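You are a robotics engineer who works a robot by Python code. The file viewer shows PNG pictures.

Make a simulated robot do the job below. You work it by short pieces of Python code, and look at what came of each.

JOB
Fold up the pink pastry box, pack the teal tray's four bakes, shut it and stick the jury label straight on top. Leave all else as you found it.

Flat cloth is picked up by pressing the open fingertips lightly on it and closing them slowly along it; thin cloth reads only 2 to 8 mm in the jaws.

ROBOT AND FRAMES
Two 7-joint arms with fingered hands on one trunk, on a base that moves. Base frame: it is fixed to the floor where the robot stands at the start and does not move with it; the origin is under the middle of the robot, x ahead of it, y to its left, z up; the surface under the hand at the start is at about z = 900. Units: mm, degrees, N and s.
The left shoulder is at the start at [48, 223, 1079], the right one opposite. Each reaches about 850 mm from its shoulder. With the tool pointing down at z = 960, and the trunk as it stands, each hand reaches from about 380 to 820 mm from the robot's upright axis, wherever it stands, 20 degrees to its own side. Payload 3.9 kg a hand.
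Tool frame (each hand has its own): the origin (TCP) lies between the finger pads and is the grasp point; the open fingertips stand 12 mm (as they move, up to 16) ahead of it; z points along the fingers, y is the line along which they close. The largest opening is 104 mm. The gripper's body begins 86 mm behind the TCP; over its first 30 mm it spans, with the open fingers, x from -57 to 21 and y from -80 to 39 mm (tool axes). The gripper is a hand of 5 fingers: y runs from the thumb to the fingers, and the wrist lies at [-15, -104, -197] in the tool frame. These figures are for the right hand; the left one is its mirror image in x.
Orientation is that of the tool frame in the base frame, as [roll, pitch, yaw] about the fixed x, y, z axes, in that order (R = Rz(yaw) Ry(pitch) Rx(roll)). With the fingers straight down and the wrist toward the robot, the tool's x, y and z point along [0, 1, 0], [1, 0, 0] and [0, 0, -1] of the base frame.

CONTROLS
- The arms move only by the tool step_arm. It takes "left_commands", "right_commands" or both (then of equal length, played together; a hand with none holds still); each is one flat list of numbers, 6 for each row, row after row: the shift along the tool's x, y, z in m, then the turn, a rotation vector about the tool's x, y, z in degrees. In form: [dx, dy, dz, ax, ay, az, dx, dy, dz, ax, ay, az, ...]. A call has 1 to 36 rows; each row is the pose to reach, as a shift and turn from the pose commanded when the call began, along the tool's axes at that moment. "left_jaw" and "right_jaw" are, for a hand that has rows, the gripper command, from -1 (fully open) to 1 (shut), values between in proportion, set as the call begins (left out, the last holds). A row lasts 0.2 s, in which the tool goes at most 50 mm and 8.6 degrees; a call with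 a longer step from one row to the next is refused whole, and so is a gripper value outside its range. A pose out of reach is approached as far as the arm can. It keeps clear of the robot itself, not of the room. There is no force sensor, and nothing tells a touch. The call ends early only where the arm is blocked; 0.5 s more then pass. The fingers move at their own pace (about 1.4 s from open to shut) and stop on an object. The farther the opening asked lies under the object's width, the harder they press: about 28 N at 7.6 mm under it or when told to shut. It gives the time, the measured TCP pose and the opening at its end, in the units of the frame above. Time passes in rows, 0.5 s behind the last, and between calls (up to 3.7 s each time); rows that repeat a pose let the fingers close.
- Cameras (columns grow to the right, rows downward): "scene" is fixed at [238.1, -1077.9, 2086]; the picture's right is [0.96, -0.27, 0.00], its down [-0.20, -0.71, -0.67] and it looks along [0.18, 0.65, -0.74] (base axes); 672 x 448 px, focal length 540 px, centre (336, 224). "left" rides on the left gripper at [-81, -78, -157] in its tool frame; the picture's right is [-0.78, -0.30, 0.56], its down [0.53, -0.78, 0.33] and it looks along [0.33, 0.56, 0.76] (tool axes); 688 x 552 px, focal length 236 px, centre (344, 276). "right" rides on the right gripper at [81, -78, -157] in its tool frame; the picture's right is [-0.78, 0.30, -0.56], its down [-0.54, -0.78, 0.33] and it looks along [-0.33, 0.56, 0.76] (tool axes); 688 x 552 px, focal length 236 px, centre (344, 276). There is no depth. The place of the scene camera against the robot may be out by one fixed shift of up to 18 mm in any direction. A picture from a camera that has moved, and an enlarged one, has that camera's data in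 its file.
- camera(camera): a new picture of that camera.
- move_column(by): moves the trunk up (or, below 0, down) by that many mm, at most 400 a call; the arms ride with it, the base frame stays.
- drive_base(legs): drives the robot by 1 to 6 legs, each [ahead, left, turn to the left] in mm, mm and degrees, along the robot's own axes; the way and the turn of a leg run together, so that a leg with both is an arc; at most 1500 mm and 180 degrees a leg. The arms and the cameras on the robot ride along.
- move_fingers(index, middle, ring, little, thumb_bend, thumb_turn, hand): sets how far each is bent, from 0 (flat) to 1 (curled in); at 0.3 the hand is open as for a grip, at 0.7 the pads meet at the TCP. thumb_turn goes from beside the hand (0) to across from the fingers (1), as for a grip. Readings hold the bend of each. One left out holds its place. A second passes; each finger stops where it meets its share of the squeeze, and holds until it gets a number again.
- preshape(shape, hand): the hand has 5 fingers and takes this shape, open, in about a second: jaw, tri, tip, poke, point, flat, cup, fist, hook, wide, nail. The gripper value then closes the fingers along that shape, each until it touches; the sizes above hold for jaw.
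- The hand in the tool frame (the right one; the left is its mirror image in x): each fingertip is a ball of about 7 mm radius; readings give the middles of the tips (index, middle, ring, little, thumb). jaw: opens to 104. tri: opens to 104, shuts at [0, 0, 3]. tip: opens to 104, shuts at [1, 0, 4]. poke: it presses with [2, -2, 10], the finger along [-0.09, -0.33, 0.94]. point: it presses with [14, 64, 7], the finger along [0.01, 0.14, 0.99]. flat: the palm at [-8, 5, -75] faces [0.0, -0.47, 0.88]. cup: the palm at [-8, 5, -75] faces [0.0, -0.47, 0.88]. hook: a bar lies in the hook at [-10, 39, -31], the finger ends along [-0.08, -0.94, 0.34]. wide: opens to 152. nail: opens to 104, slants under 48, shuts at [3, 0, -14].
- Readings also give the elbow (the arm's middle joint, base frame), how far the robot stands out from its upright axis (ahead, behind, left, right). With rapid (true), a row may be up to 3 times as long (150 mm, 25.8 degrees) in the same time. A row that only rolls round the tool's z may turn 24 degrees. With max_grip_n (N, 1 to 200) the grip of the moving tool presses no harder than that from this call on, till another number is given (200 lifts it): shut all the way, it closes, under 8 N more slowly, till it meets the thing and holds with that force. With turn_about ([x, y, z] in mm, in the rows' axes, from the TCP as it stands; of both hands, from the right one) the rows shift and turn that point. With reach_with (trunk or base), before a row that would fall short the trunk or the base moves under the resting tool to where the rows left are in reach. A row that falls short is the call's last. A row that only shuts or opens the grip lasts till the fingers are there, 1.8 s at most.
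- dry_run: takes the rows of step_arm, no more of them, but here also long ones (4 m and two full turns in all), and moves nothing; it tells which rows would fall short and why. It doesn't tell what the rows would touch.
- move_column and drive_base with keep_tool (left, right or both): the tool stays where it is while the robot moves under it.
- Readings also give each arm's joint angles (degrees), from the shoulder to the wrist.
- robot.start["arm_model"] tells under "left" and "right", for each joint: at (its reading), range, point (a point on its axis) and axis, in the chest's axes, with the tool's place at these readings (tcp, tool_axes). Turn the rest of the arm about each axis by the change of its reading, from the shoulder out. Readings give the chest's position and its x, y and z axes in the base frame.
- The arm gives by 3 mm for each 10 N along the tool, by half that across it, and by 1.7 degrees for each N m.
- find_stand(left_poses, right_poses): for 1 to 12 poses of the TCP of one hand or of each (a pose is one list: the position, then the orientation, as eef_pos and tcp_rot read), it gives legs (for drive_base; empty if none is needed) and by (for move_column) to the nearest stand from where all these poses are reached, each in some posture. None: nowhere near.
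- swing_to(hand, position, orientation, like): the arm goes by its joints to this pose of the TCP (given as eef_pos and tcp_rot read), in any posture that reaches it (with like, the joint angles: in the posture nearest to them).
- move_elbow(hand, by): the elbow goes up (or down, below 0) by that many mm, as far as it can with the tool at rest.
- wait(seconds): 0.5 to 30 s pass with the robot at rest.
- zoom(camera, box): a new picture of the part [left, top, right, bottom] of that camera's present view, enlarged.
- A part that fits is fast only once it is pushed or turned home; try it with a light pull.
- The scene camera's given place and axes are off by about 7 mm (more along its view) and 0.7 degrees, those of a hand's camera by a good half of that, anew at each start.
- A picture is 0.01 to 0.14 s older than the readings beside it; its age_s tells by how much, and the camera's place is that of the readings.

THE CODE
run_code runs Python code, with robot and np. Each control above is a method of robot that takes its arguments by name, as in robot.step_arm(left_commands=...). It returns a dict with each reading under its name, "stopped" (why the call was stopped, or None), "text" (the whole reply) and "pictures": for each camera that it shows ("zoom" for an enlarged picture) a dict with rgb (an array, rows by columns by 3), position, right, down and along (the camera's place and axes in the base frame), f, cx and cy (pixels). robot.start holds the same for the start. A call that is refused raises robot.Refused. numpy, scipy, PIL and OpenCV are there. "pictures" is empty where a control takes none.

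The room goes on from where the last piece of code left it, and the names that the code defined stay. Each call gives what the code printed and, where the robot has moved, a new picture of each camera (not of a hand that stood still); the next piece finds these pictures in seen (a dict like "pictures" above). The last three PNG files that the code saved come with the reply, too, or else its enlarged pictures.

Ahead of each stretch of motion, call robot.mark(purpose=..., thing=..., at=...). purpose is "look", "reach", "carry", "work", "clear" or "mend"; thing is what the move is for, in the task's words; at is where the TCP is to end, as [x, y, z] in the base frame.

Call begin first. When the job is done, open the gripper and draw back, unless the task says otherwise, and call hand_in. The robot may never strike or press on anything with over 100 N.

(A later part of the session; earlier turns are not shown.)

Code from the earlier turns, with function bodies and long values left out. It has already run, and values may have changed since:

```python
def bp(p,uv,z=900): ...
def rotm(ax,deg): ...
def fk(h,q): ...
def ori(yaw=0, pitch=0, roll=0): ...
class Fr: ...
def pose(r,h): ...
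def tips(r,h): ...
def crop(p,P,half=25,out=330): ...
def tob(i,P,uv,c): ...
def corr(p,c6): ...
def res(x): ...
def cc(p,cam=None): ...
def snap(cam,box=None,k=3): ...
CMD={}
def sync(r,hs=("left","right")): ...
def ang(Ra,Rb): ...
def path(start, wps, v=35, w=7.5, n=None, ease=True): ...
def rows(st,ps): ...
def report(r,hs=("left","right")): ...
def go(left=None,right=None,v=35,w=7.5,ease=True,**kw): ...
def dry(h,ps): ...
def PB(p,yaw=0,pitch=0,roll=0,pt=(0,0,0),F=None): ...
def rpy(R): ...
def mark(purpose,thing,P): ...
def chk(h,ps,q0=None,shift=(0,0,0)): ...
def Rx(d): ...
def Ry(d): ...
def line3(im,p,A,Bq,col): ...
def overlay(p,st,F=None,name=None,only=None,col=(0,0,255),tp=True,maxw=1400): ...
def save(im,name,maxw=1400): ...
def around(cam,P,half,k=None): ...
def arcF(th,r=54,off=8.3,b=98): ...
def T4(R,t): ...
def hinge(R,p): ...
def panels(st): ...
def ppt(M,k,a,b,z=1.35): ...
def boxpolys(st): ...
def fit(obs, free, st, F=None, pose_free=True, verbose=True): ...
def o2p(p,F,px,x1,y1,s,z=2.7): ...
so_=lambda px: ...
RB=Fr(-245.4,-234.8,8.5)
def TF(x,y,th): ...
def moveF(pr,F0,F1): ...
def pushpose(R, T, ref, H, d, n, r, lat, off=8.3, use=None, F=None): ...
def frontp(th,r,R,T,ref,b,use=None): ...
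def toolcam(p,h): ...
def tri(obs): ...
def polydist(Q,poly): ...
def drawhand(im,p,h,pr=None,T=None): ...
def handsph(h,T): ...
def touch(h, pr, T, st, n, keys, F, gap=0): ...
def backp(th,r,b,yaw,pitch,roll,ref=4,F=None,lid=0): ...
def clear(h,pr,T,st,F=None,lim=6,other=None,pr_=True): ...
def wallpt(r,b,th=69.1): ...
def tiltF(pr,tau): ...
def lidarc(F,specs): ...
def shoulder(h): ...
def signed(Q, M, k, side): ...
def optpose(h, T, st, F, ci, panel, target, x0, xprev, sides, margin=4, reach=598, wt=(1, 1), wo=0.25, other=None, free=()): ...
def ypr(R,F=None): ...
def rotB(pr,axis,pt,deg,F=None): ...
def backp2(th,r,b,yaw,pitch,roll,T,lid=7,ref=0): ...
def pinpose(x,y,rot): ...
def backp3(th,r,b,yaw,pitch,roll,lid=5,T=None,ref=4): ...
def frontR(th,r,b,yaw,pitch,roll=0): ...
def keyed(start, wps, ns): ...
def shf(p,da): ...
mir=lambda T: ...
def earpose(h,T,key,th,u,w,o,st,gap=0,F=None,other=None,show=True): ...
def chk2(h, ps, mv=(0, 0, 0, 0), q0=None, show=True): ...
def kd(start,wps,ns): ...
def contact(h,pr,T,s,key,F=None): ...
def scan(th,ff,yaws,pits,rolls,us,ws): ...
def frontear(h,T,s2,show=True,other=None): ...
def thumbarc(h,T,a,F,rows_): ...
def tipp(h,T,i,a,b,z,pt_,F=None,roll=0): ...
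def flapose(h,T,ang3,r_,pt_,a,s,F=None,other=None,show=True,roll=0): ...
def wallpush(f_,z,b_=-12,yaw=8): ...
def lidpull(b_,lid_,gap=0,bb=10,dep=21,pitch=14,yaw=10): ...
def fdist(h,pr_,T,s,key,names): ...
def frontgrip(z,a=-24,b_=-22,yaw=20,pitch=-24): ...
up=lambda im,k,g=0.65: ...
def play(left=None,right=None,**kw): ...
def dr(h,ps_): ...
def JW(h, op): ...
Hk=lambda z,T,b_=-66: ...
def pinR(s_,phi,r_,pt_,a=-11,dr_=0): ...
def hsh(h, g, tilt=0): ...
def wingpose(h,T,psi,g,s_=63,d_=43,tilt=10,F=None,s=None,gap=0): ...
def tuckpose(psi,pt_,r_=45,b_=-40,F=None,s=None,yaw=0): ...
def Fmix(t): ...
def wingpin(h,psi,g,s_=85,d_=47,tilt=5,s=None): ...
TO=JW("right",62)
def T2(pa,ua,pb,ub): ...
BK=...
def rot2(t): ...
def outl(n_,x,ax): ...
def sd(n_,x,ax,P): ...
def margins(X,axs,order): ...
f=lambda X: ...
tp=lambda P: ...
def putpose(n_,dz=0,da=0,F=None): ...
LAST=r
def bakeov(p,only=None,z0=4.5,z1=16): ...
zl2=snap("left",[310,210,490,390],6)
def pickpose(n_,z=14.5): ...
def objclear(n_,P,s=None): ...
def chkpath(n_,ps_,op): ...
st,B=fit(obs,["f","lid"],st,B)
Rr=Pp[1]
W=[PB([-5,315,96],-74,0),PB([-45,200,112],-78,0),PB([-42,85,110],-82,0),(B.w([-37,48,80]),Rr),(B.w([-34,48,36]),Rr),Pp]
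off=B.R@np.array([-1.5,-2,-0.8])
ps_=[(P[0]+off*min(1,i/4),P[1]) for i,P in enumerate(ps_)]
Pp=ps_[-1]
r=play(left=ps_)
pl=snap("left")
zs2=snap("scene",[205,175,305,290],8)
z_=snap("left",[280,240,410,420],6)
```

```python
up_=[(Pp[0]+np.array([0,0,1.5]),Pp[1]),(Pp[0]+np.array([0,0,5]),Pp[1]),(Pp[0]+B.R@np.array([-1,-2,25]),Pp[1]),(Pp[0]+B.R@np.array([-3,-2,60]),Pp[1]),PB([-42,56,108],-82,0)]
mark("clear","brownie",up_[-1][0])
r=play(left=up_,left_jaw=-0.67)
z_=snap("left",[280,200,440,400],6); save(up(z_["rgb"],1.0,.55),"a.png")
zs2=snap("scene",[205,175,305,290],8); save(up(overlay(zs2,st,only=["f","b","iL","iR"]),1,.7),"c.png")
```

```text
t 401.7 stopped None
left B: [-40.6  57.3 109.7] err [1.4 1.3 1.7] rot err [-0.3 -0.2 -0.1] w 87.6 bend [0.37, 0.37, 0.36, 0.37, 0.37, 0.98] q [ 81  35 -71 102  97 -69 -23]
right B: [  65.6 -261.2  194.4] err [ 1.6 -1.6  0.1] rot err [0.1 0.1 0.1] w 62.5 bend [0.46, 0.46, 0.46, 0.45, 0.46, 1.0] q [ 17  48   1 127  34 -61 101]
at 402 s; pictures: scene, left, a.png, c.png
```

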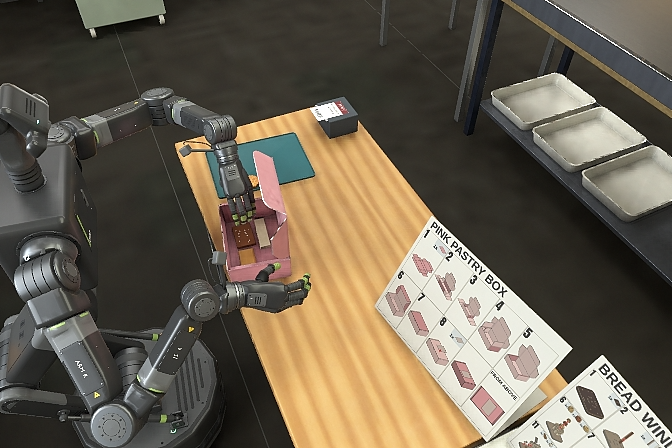

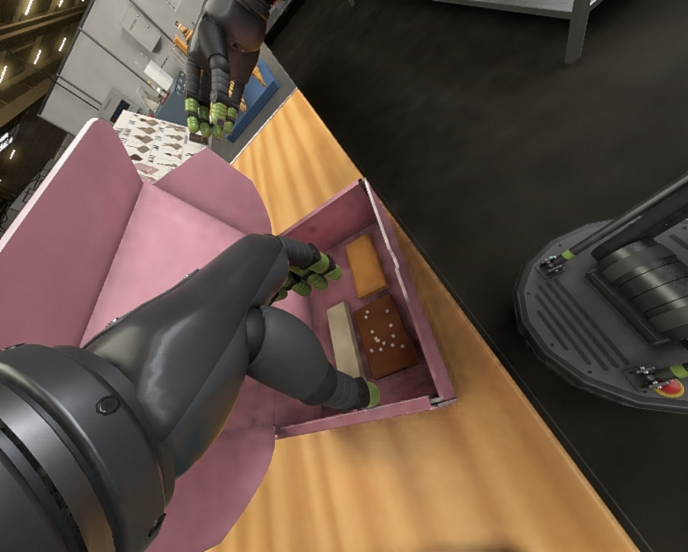

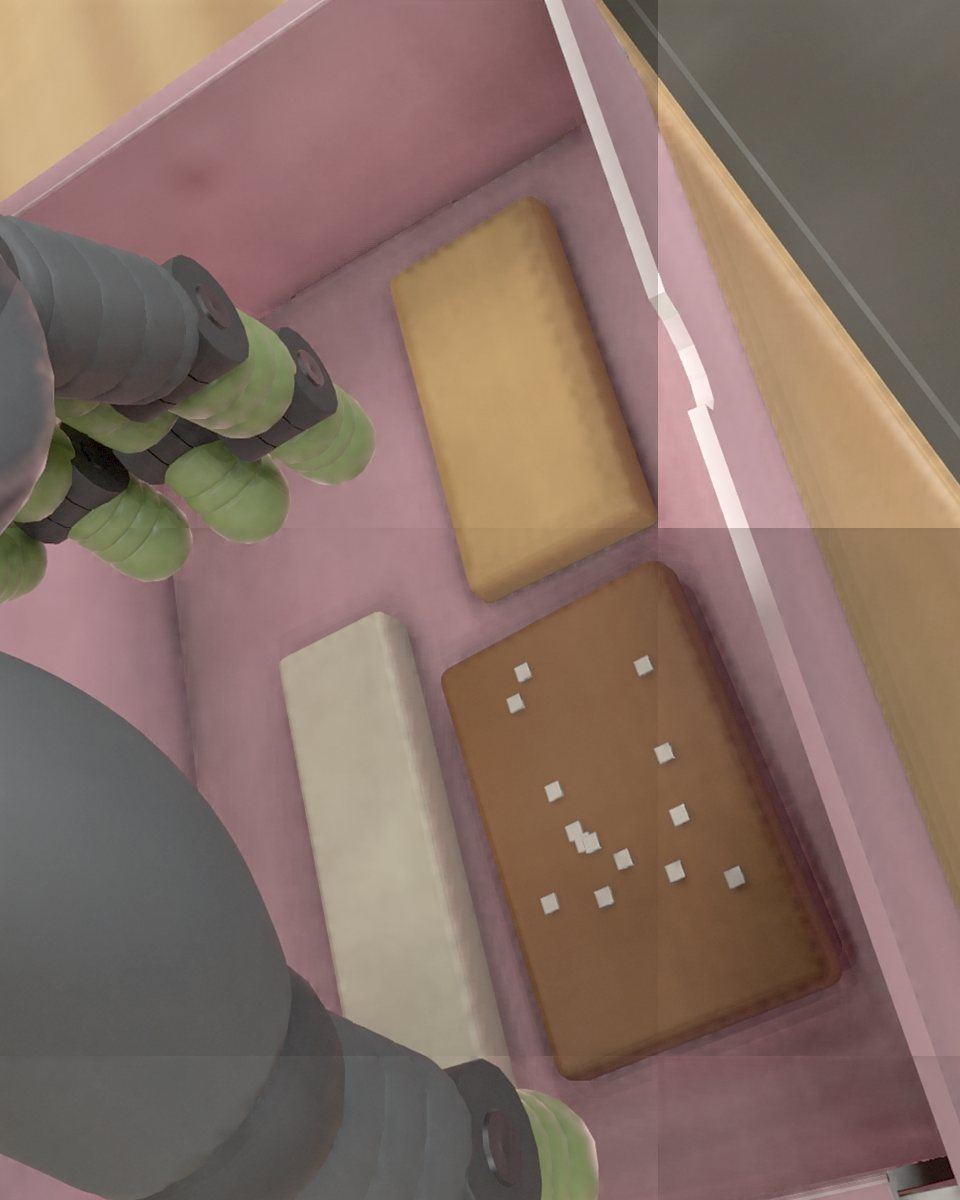

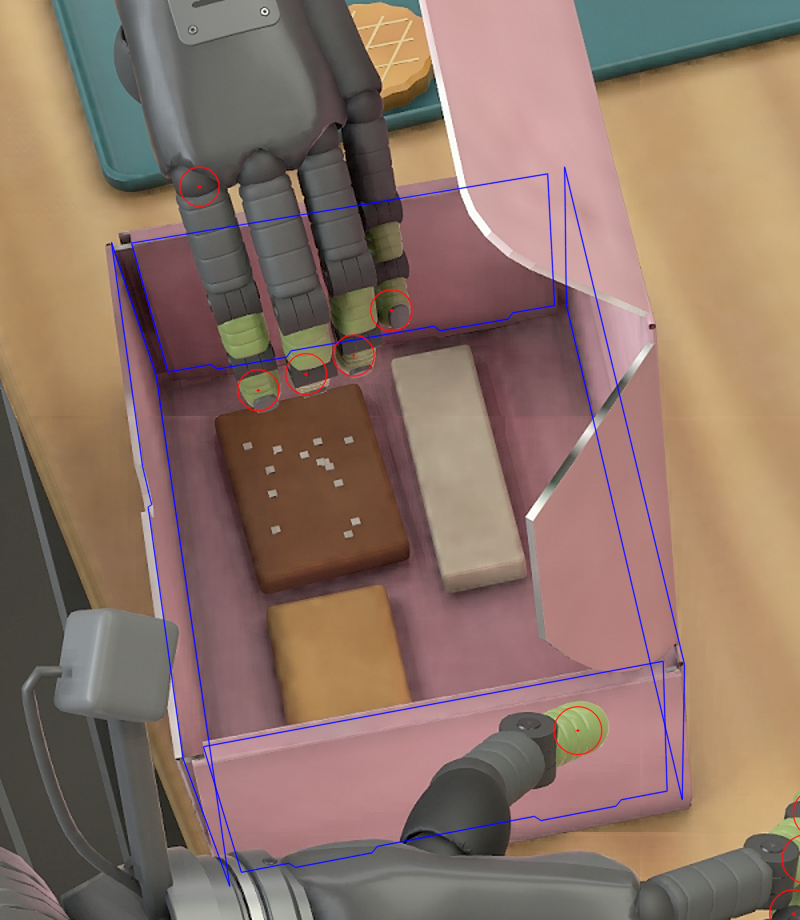

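```python
for nm,p,pts,z in (("brownie L",z_,[(442,676),(655,562),(832,975),(565,1075)],13),("brownie S",zs2,[(216,420),(358,385),(406,540),(262,577)],13),("fin L",z_,[(391,280),(530,197),(640,515),(476,590)],11),("bar L",z_,[(280,662),(381,612)],14)):
    Q=np.array([B.l(bp(p,u,900+z)) for u in pts]); print(nm,Q[:,:2].round().tolist(),np.linalg.norm(Q-np.roll(Q,1,0),axis=1).round(1))
A_,B_=B.l(bp(z_,(643,665),913.5)),B.l(bp(z_,(734,877),913.5)); print("crystals now",np.linalg.norm(A_-B_).round(1),"before",np.linalg.norm(bp(zl2,(486,375),915.5)-bp(zl2,(341,521),915.5)).round(1))
for to in ((27,-54,-68,-7),(26,-56,-62,-8),(26,-58,-72,-9),(25,-56,-55,-10)):
    BK["tart"]["to"]=to; P=putpose("tart"); T=JW("left",60); print(to,B.l(P[0]).round(),B.l(P[0]+T@P[1].T)[[0,2,4]].round().tolist(),end=""); clear("left",P,T,st,lim=14)
```

```text
brownie L [[-0.0, 4.0], [-52.0, -0.0], [-60.0, 82.0], [-8.0, 85.0]] [81.5 52.4 82.2 52.8]
brownie S [[-58.0, 82.0], [-5.0, 87.0], [2.0, 8.0], [-51.0, 3.0]] [79.4 53.3 79.3 52.5]
fin L [[-9.0, -100.0], [-49.0, -100.0], [-52.0, -12.0], [-12.0, -12.0]] [87.8 40.6 88.4 40. ]
bar L [[40.0, -14.0], [11.0, -15.0]] [28.8 28.8]
crystals now 43.2 before 43.2
(27, -54, -68, -7) [ 21. -56.  19.] [[29.0, -93.0, 15.0], [60.0, -80.0, 24.0], [8.0, -21.0, 14.0]]   little3/b+ 0; thumb3/base+ 3; little1/lid+ 3; index1/iR- 5; thumb3/table 6; index1/ebR+ 8; index1/sR+ 12; index1/pR+ 13
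(26, -56, -62, -8) [ 20. -59.  19.] [[32.0, -94.0, 17.0], [61.0, -79.0, 25.0], [3.0, -25.0, 14.0]]   little3/b+ -0; thumb3/base+ 3; little1/lid+ 4; index1/iR- 4; thumb3/table 6; index1/ebR+ 7; index1/sR+ 10; index1/pR+ 11
(26, -58, -72, -9) [ 19. -60.  19.] [[25.0, -97.0, 16.0], [56.0, -87.0, 25.0], [9.0, -23.0, 15.0]]   index1/iR- 1; thumb3/base+ 4; little3/b+ 4; index1/ebR+ 4; thumb3/table 6; index1/sR+ 7; little1/lid+ 8; middle1/pR+ 9
(25, -56, -55, -10) [ 19. -59.  20.] [[36.0, -93.0, 19.0], [62.0, -74.0, 28.0], [-1.0, -28.0, 14.0]]   little3/b+ 0; thumb3/base+ 3; little1/lid+ 5; index1/iR- 6; thumb3/table 6; index1/ebR+ 9; index1/pR+ 11; index1/sR+ 12
at 402 s; pictures: none, as the robot has not moved
```

```python
BK["tart"].update(yaw=-10,to=(26,-55,-68,-8),w=55)
Pk=PB([*BK["tart"]["c"],15],-10,0,pt=(5,0,0),F=RB); Pk=(Pk[0]+B.R@np.array([-1,-1,0]),Pk[1])
W=[PB([-50,150,114],-50,0),PB([-30,245,95],-14,0),(Pk[0]+np.array([-3,0,38]),Pk[1]),(Pk[0]+np.array([0,0,10]),Pk[1]),Pk]
ps_=kd(CMD["left"],W,[3,3,2,1,1]); chkpath(None,ps_,72); print(RB.l(Pk[0]+JW("left",72)@Pk[1].T).round())
```

```text
[-46.  81. 111.] [] 
[-48. 105. 113.] [] 
[-49. 128. 114.] [] 
[-50. 150. 114.] [] 
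[-50. 172. 113.] [] 
[-47. 194. 111.] [] 
[-43. 215. 107.] [] 
[-37. 232. 102.] [] 
[-30. 245.  95.] [] 
[ -5. 255.  78.] [] 
[ 18. 260.  53.] [(21.9, 'thumb3', 'tray')] 
[ 21. 260.  25.] [(-6.1, 'thumb3', 'tray')] 
[ 21. 260.  15.] [(-8.8, 'thumb3', 'tray')] 
[38, 33, 30, 27, 25, 24, 23, 23, 23, 28, 32, 34, 34] every row is in reach
[[654. 321.  11.]
 [657. 338.  11.]
 [660. 355.  15.]
 [664. 369.  29.]
 [570. 343.  12.]]
at 402 s; pictures: scene
```

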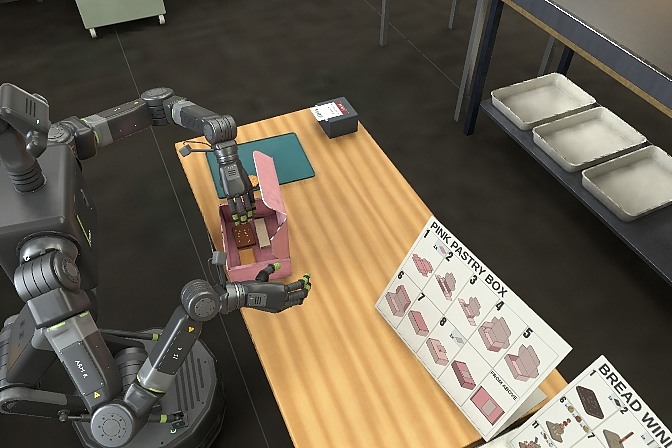

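```python
mark("reach","tart on the tray",Pk[0])
r=play(left=ps_,left_jaw=-0.38)
print(RB.l(tips(r,"left")).round(1))
z_=snap("left",[260,220,420,430],6); save(bakeov(z_,["tart"],5,16),"a.png")
```

```text
t 405.3 stopped None
left B: [ 22.5 260.7  14.8] err [ 1.9  0.6 -0.2] rot err [0.1 0.  0.1] w 71.3 bend [0.42, 0.43, 0.43, 0.43, 0.44, 0.99] q [ 72  56 -78 110  49 -67  56]
right B: [  65. -260.  193.] err [ 1.  -0.3 -1.3] rot err [0.1 0.1 0.1] w 62.5 bend [0.46, 0.46, 0.46, 0.45, 0.46, 1.0] q [ 18  48   1 127  34 -61 101]
[[656.5 322.4  11.1]
 [659.3 338.   10.7]
 [661.9 353.8  14.8]
 [664.5 368.3  27.7]
 [571.5 342.7  11.8]]
at 405 s; pictures: scene, left, a.png
```

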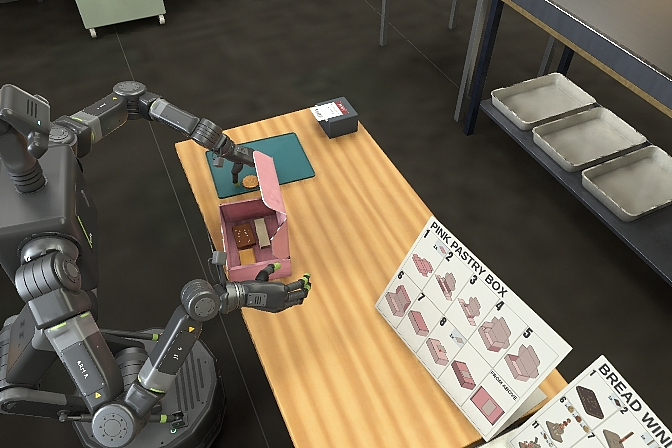

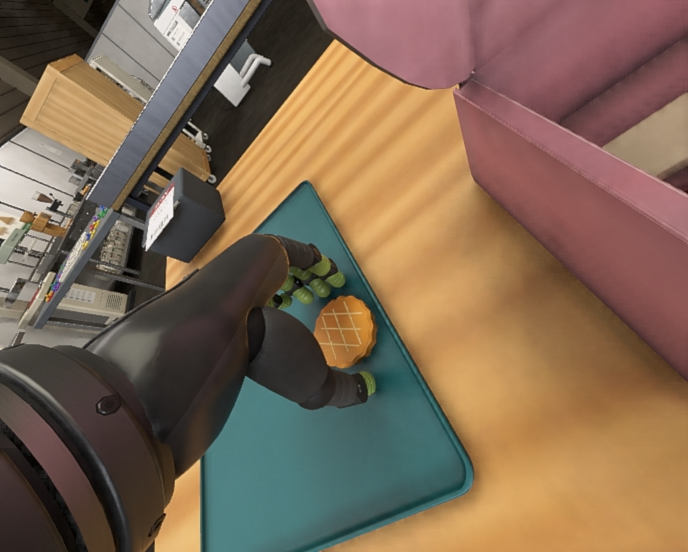

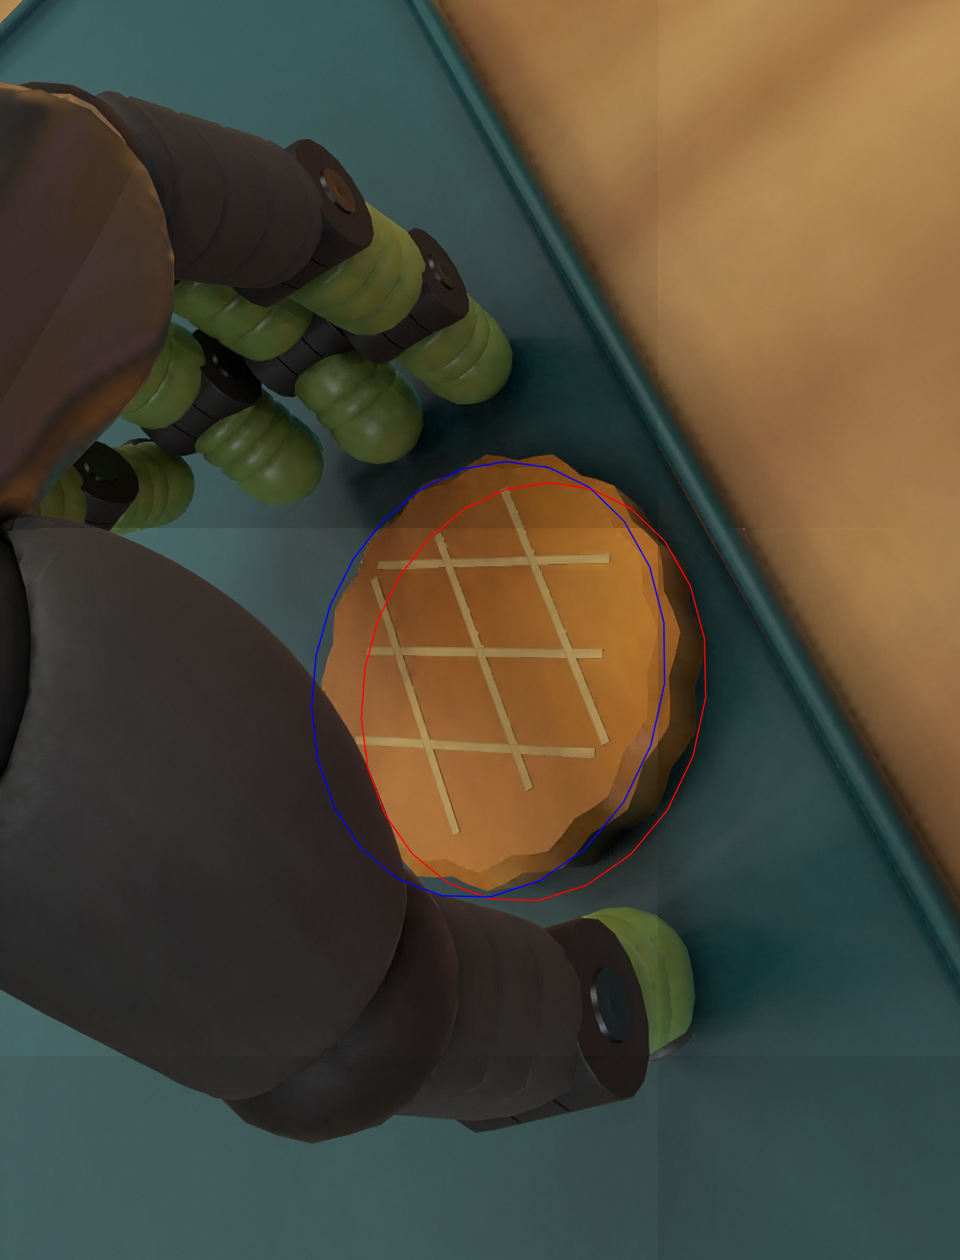

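```python
Pk=CMD["left"]
r=play(left=[Pk]*2,left_jaw=1,max_grip_n=4)
if 42<r["left_width"]<60:
    mark("carry","tart",putpose("tart")[0])
    r=play(left=[(Pk[0]+np.array([-dz*.1,0,dz]),Pk[1]) for dz in (7,18,36)])
z_=snap("left",[260,220,420,430],6); save(z_["rgb"],"a.png"); print(r["left_fingertips"])
```

```text
t 407.1 stopped None
left B: [ 22.9 260.4  15.2] err [2.3 0.2 0.2] rot err [ 0.  -0.   0.1] w 46.9 bend [0.52, 0.5, 0.56, 0.44, 0.52, 1.0] q [ 72  56 -78 110  49 -67  56]
right B: [  64.9 -260.   193.1] err [ 0.9 -0.3 -1.2] rot err [0.1 0.1 0.1] w 62.5 bend [0.46, 0.46, 0.46, 0.45, 0.46, 1.0] q [ 18  48   1 127  34 -61 101]
t 408.3 stopped None
left B: [ 18.6 260.   52.2] err [1.6 0.  1.2] rot err [0.1 0.  0.1] w 47.8 bend [0.53, 0.51, 0.57, 0.44, 0.51, 1.0] q [ 76  57 -75 112  53 -71  54]
right B: [  65.2 -259.8  192.9] err [ 1.2 -0.2 -1.4] rot err [0.1 0.1 0.1] w 62.5 bend [0.46, 0.46, 0.46, 0.45, 0.46, 1.0] q [ 18  48   1 127  34 -61 101]
[[-6.1, 29.1, 3.9], [11.8, 32.1, 2.7], [26.9, 25.1, 0.3], [42.6, 42.5, -11.0], [-0.8, -31.5, 2.7]]
at 408 s; pictures: scene, left, a.png
```

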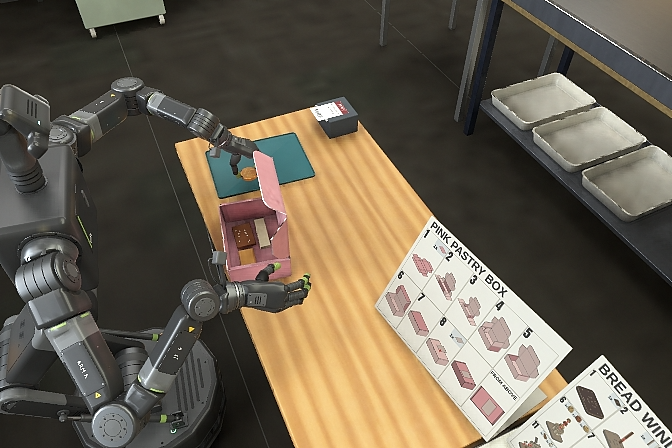

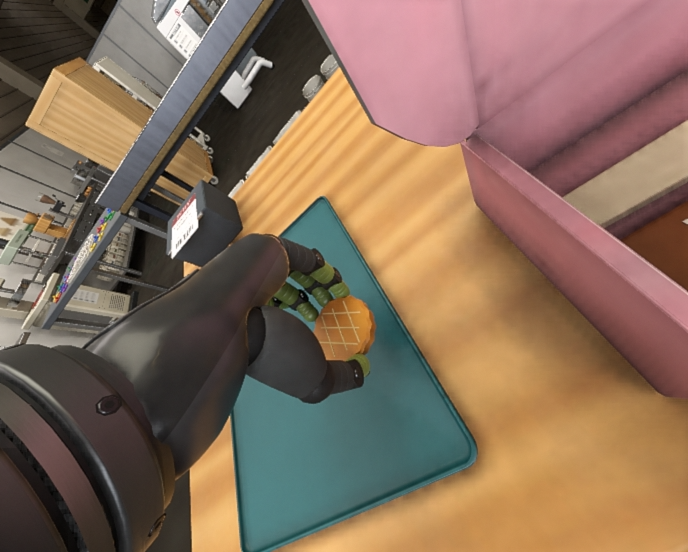

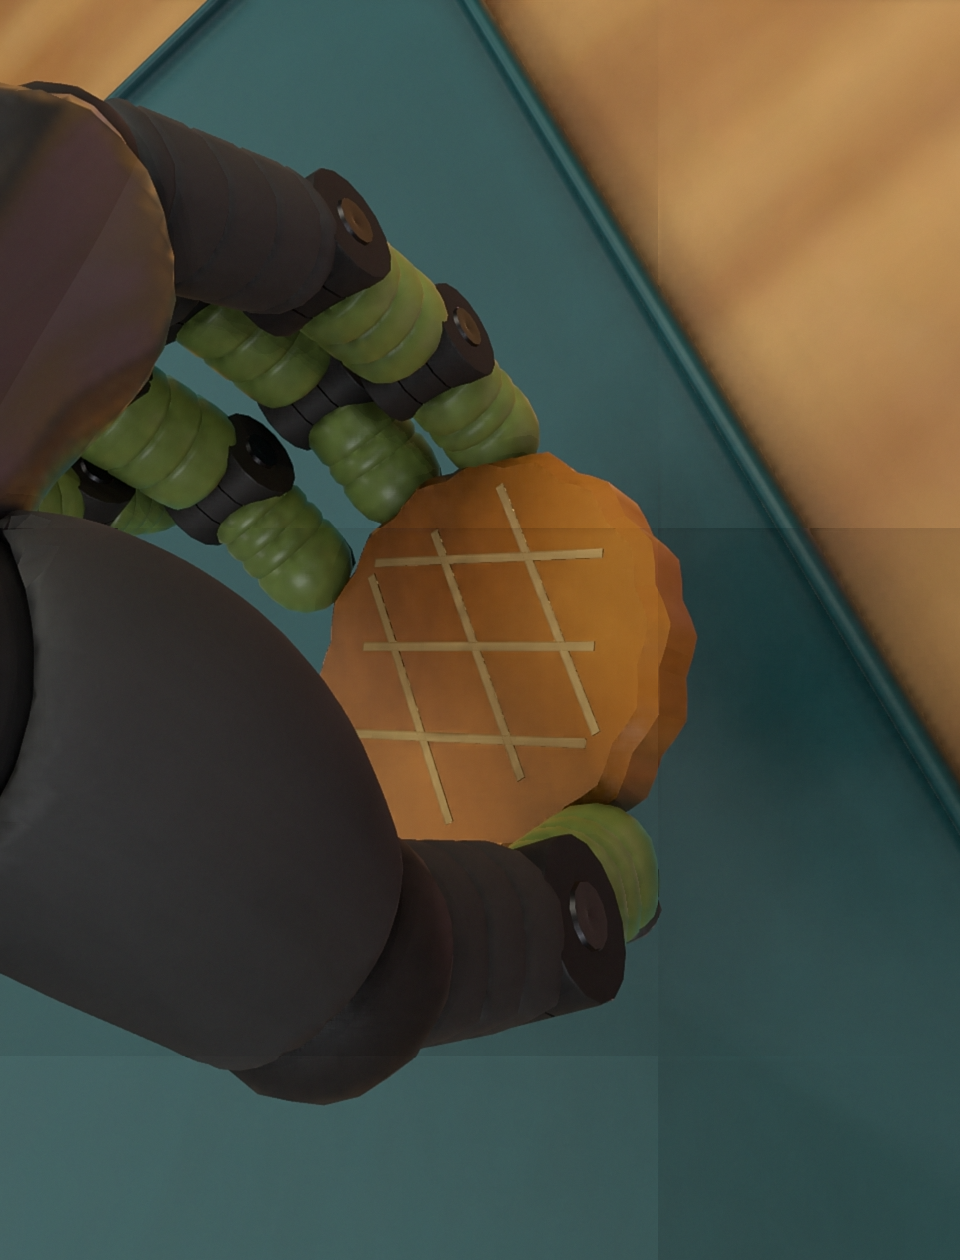

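```python
Lp=pose(LAST,"left"); Tt=(tips(LAST,"left")-Lp[0])@Lp[1]
BK["tart"]["to"]=(25,-54,-70,-8); Pp=putpose("tart",dz=-1); Rr=Pp[1]; print(B.l(Pp[0]))
W=[PB([-25,225,100],-8,0),PB([-45,100,112],-32,0),(B.w([-28,-15,100]),B.R@rotm([0,1,0],-4)@ori(-58,0,0)),(B.w([0,-48,62]),Rr),(B.w([16,-54,32]),Rr),Pp]
ps_=kd(CMD["left"],W,[2,3,3,2,2,2])
for P in ps_:
    o=[x for x in clear("left",P,Tt,st,lim=18,pr_=False,other=(pose(LAST,"right"),TO)) if x[2] not in ("table","base+")][:3]; print(B.l(P[0]).round(),o,objclear("tart",P))
print(chk2("left",ps_,show=False),dr("left",ps_))
```

```text
[ 18.4 -56.1  17.9]
[ -8. 246.  82.] [] (94.2, 'wL')
[-25. 225. 100.] [] (79.8, 'pL')
[-35. 190. 106.] [] (47.5, 'pL')
[-43. 142. 110.] [] (22.3, 'pL')
[-45. 100. 112.] [] (23.8, 'pL')
[-43.  67. 111.] [] (28.7, 'iL')
[-39.  36. 109.] [] (29.9, 'f')
[-34.   8. 105.] [] (31.6, 'f')
[-28. -15. 100.] [] (35.5, 'f')
[-15. -35.  84.] [] (46.2, 'f')
[ -0. -48.  62.] [] (41.7, 'iR')
[ 10. -52.  45.] [(12.1, 'index1', 'iR-'), (12.1, 'index1', 'pR-'), (12.4, 'little3', 'b+')] (35.2, 'b')
[ 16. -54.  32.] [(5.5, 'little3', 'b+'), (9.8, 'index1', 'iR-'), (10.2, 'little2', 'lid+')] (28.3, 'b')
[ 18. -55.  23.] [(3.2, 'little3', 'b+'), (8.4, 'index1', 'iR-'), (9.1, 'little1', 'lid+')] (26.0, 'b')
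[ 18. -56.  18.] [(2.1, 'little3', 'b+'), (7.8, 'index1', 'iR-'), (9.1, 'little1', 'lid+')] (24.9, 'b')
[26, 23, 21, 21, 23, 26, 29, 33, 37, 42, 43, 41, 40, 40, 39] every row is in reach
at 408 s; pictures: scene
```

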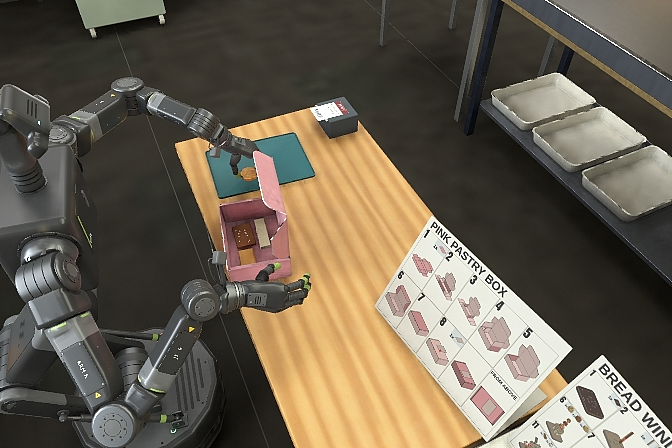

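```python
off=B.R@np.array([-2,-1,-1.2]); ps_=[(P[0]+off*min(1,i/4),P[1]) for i,P in enumerate(ps_)]; Pp=ps_[-1]
mark("carry","tart",Pp[0])
r=play(left=ps_)
pl=snap("left"); zs2=snap("scene",[205,175,305,290],8); print(B.l(tips(r,"left")).round())
z_=snap("left",[260,220,440,430],6); save(up(z_["rgb"],.9,.55),"a.png"); save(up(overlay(zs2,st,only=["f","b","iL","iR"]),1,.7),"c.png")
```

```text
t 412.2 stopped None
left B: [ 16.8 -57.   21.4] err [0.3 0.1 4.7] rot err [-0.  -0.1 -0. ] w 47.2 bend [0.53, 0.51, 0.57, 0.44, 0.51, 1.0] q [ 76  18 -81  91  70 -54  -4]
right B: [  66.4 -261.7  193.5] err [ 2.5 -2.  -0.8] rot err [0.1 0.1 0.1] w 62.5 bend [0.46, 0.46, 0.46, 0.45, 0.46, 1.0] q [ 18  48   1 127  34 -61 101]
[[ 21. -86.  18.]
 [ 39. -83.  22.]
 [ 50. -71.  26.]
 [ 69. -82.  40.]
 [  6. -28.  17.]]
at 412 s; pictures: scene, left, a.png, c.png
```

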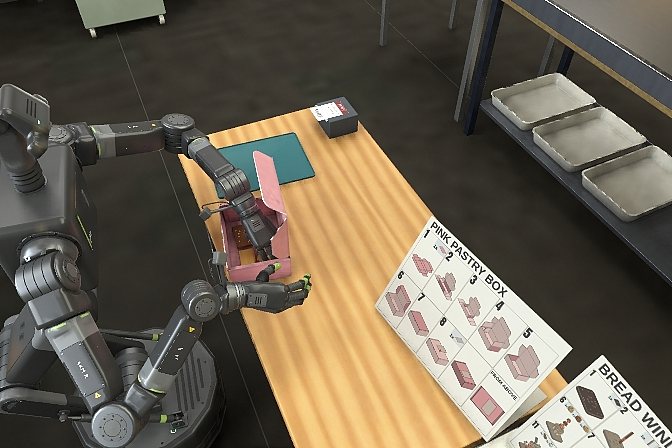

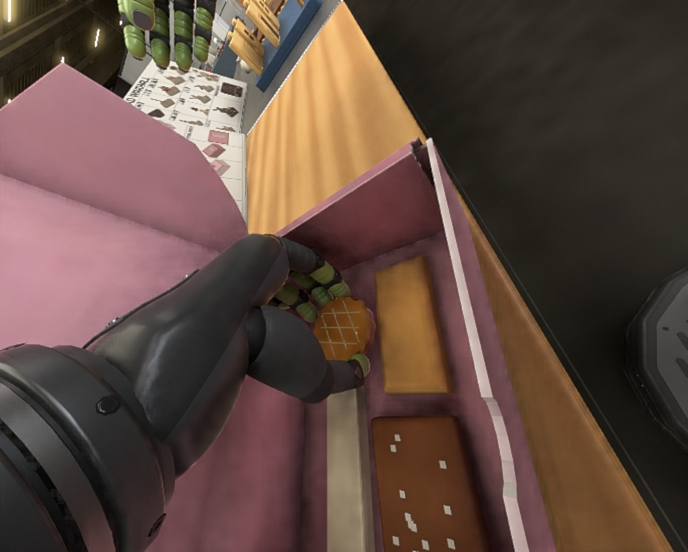

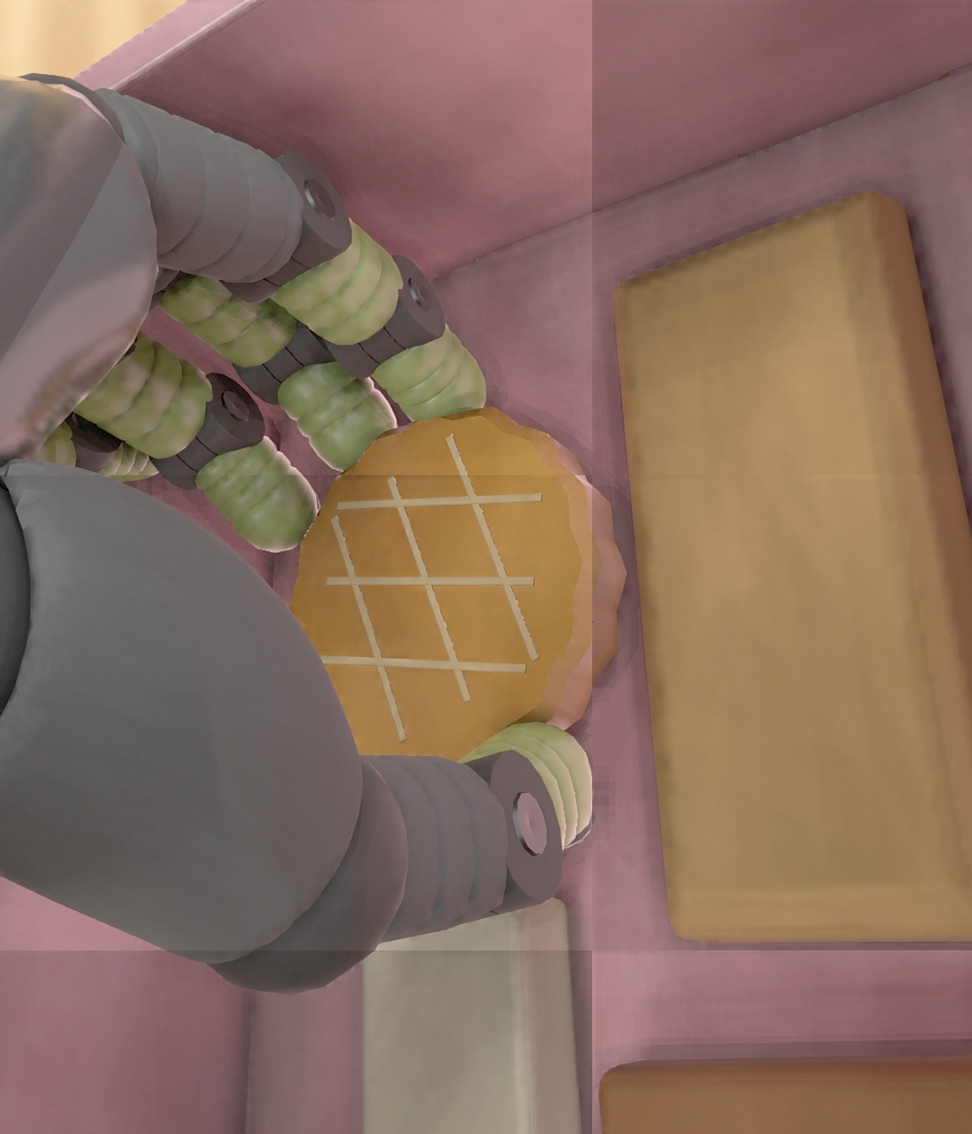

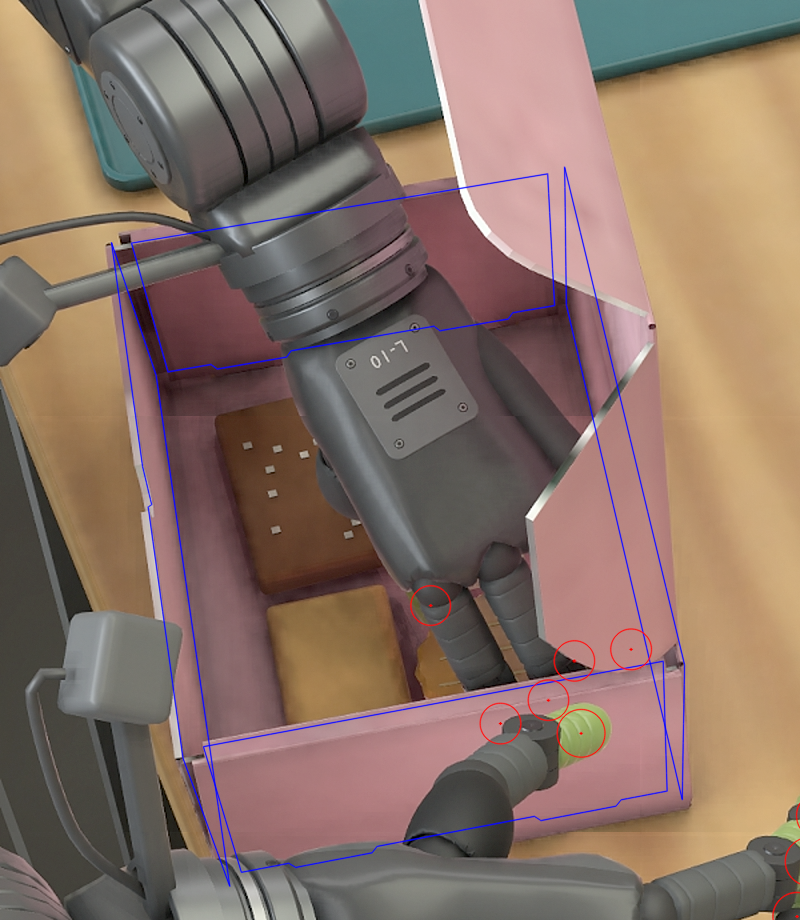

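```python
Pp=(Pp[0]+np.array([0,0,-4]),Pp[1])
r=play(left=[Pp])
up_=[(Pp[0]+np.array([0,0,1.5]),Pp[1]),(Pp[0]+np.array([0,0,6]),Pp[1]),(B.w([12,-53,36]),Pp[1]),(B.w([-2,-42,68]),Pp[1])]+kd((B.w([-2,-42,68]),Pp[1]),[(B.w([-30,-5,108]),B.R@rotm([0,1,0],-6)@ori(-62,0,0))],[2])
mark("clear","tart",up_[-1][0])
r=play(left=up_,left_jaw=-0.17)
z_=snap("left",[280,200,460,440],5); save(up(z_["rgb"],1.0,.55),"a.png")
zs2=snap("scene",[205,175,305,290],8); save(up(overlay(zs2,st,only=["f","b","iL","iR"]),1,.7),"c.png")
```

```text
t 412.7 stopped None
left B: [ 17.4 -56.1  18.2] err [0.9 0.9 5.5] rot err [-0.  -0.1 -0. ] w 47.6 bend [0.53, 0.51, 0.57, 0.44, 0.51, 1.0] q [ 76  18 -81  91  69 -53  -4]
right B: [  66.3 -261.6  193.6] err [ 2.4 -1.9 -0.7] rot err [0.1 0.1 0.1] w 62.5 bend [0.46, 0.46, 0.46, 0.45, 0.46, 1.0] q [ 18  48   1 127  34 -61 101]
t 414.5 stopped None
left B: [-28.3  -5.2 110.6] err [ 1.7 -0.2  2.6] rot err [-0.3  0.   0.1] w 60.4 bend [0.47, 0.47, 0.47, 0.46, 0.47, 0.99] q [ 83  29 -76 109  72 -64  13]
right B: [  66.3 -261.9  193.5] err [ 2.4 -2.2 -0.8] rot err [0.1 0.1 0.1] w 62.5 bend [0.46, 0.46, 0.46, 0.45, 0.46, 1.0] q [ 18  48   1 127  34 -61 101]
at 414 s; pictures: scene, left, a.png, c.png
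```

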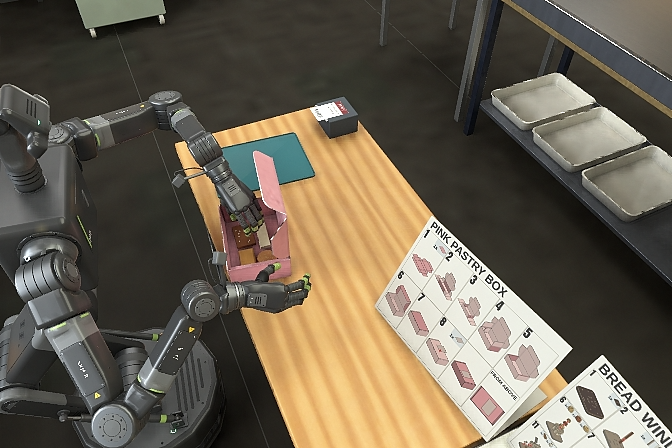

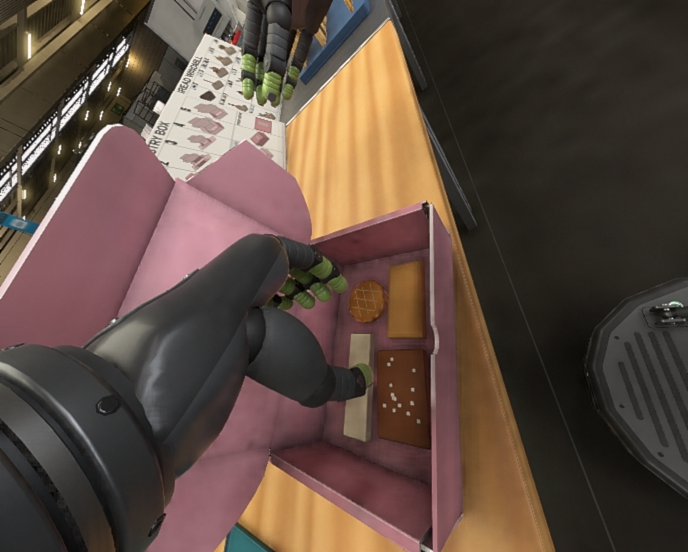

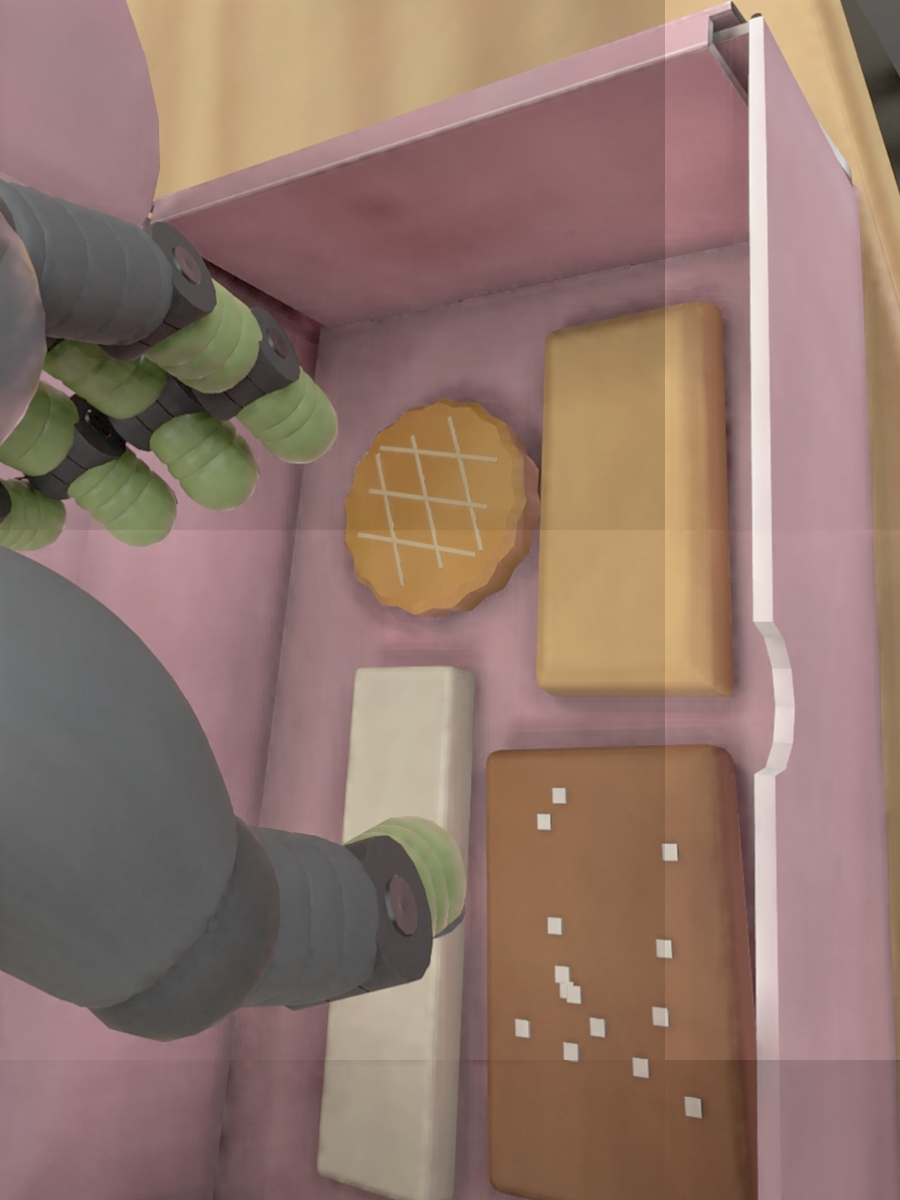

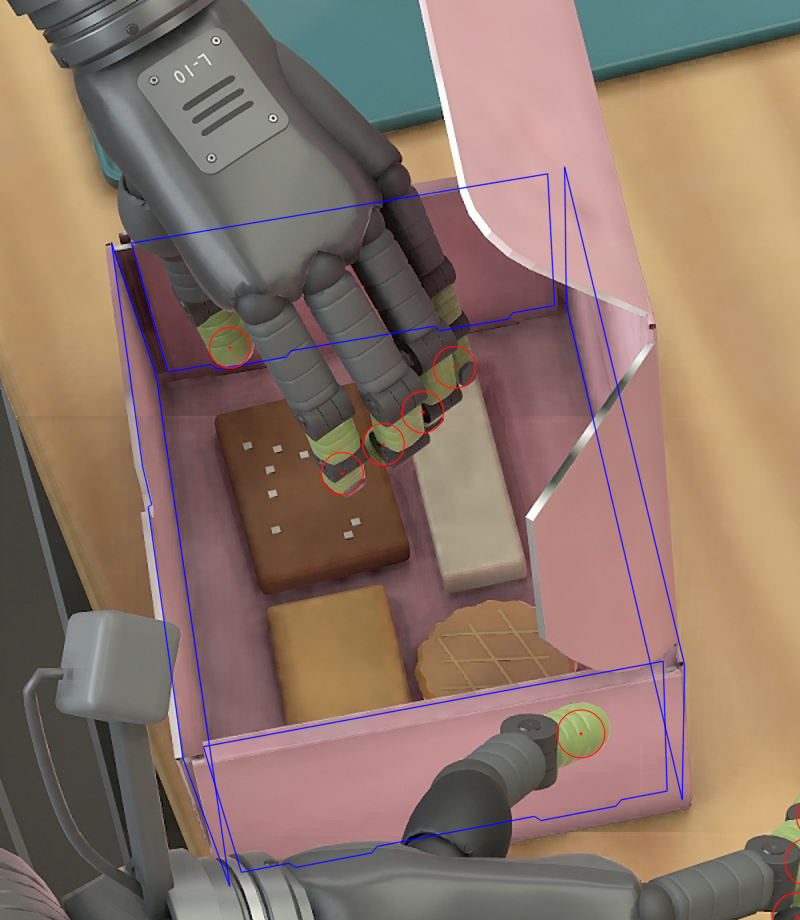

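```python
za=snap("left",[315,420,440,495],8); zb=snap("left",[335,240,440,275],9); zc=snap("scene",[222,208,282,228],16)
save(up(za["rgb"],1.3,.45),"a.png"); save(up(zb["rgb"],1.4,.45),"b.png"); save(up(zc["rgb"],1.4,.5),"c.png")
```

```text
at 414 s; pictures: a.png, b.png, c.png
```

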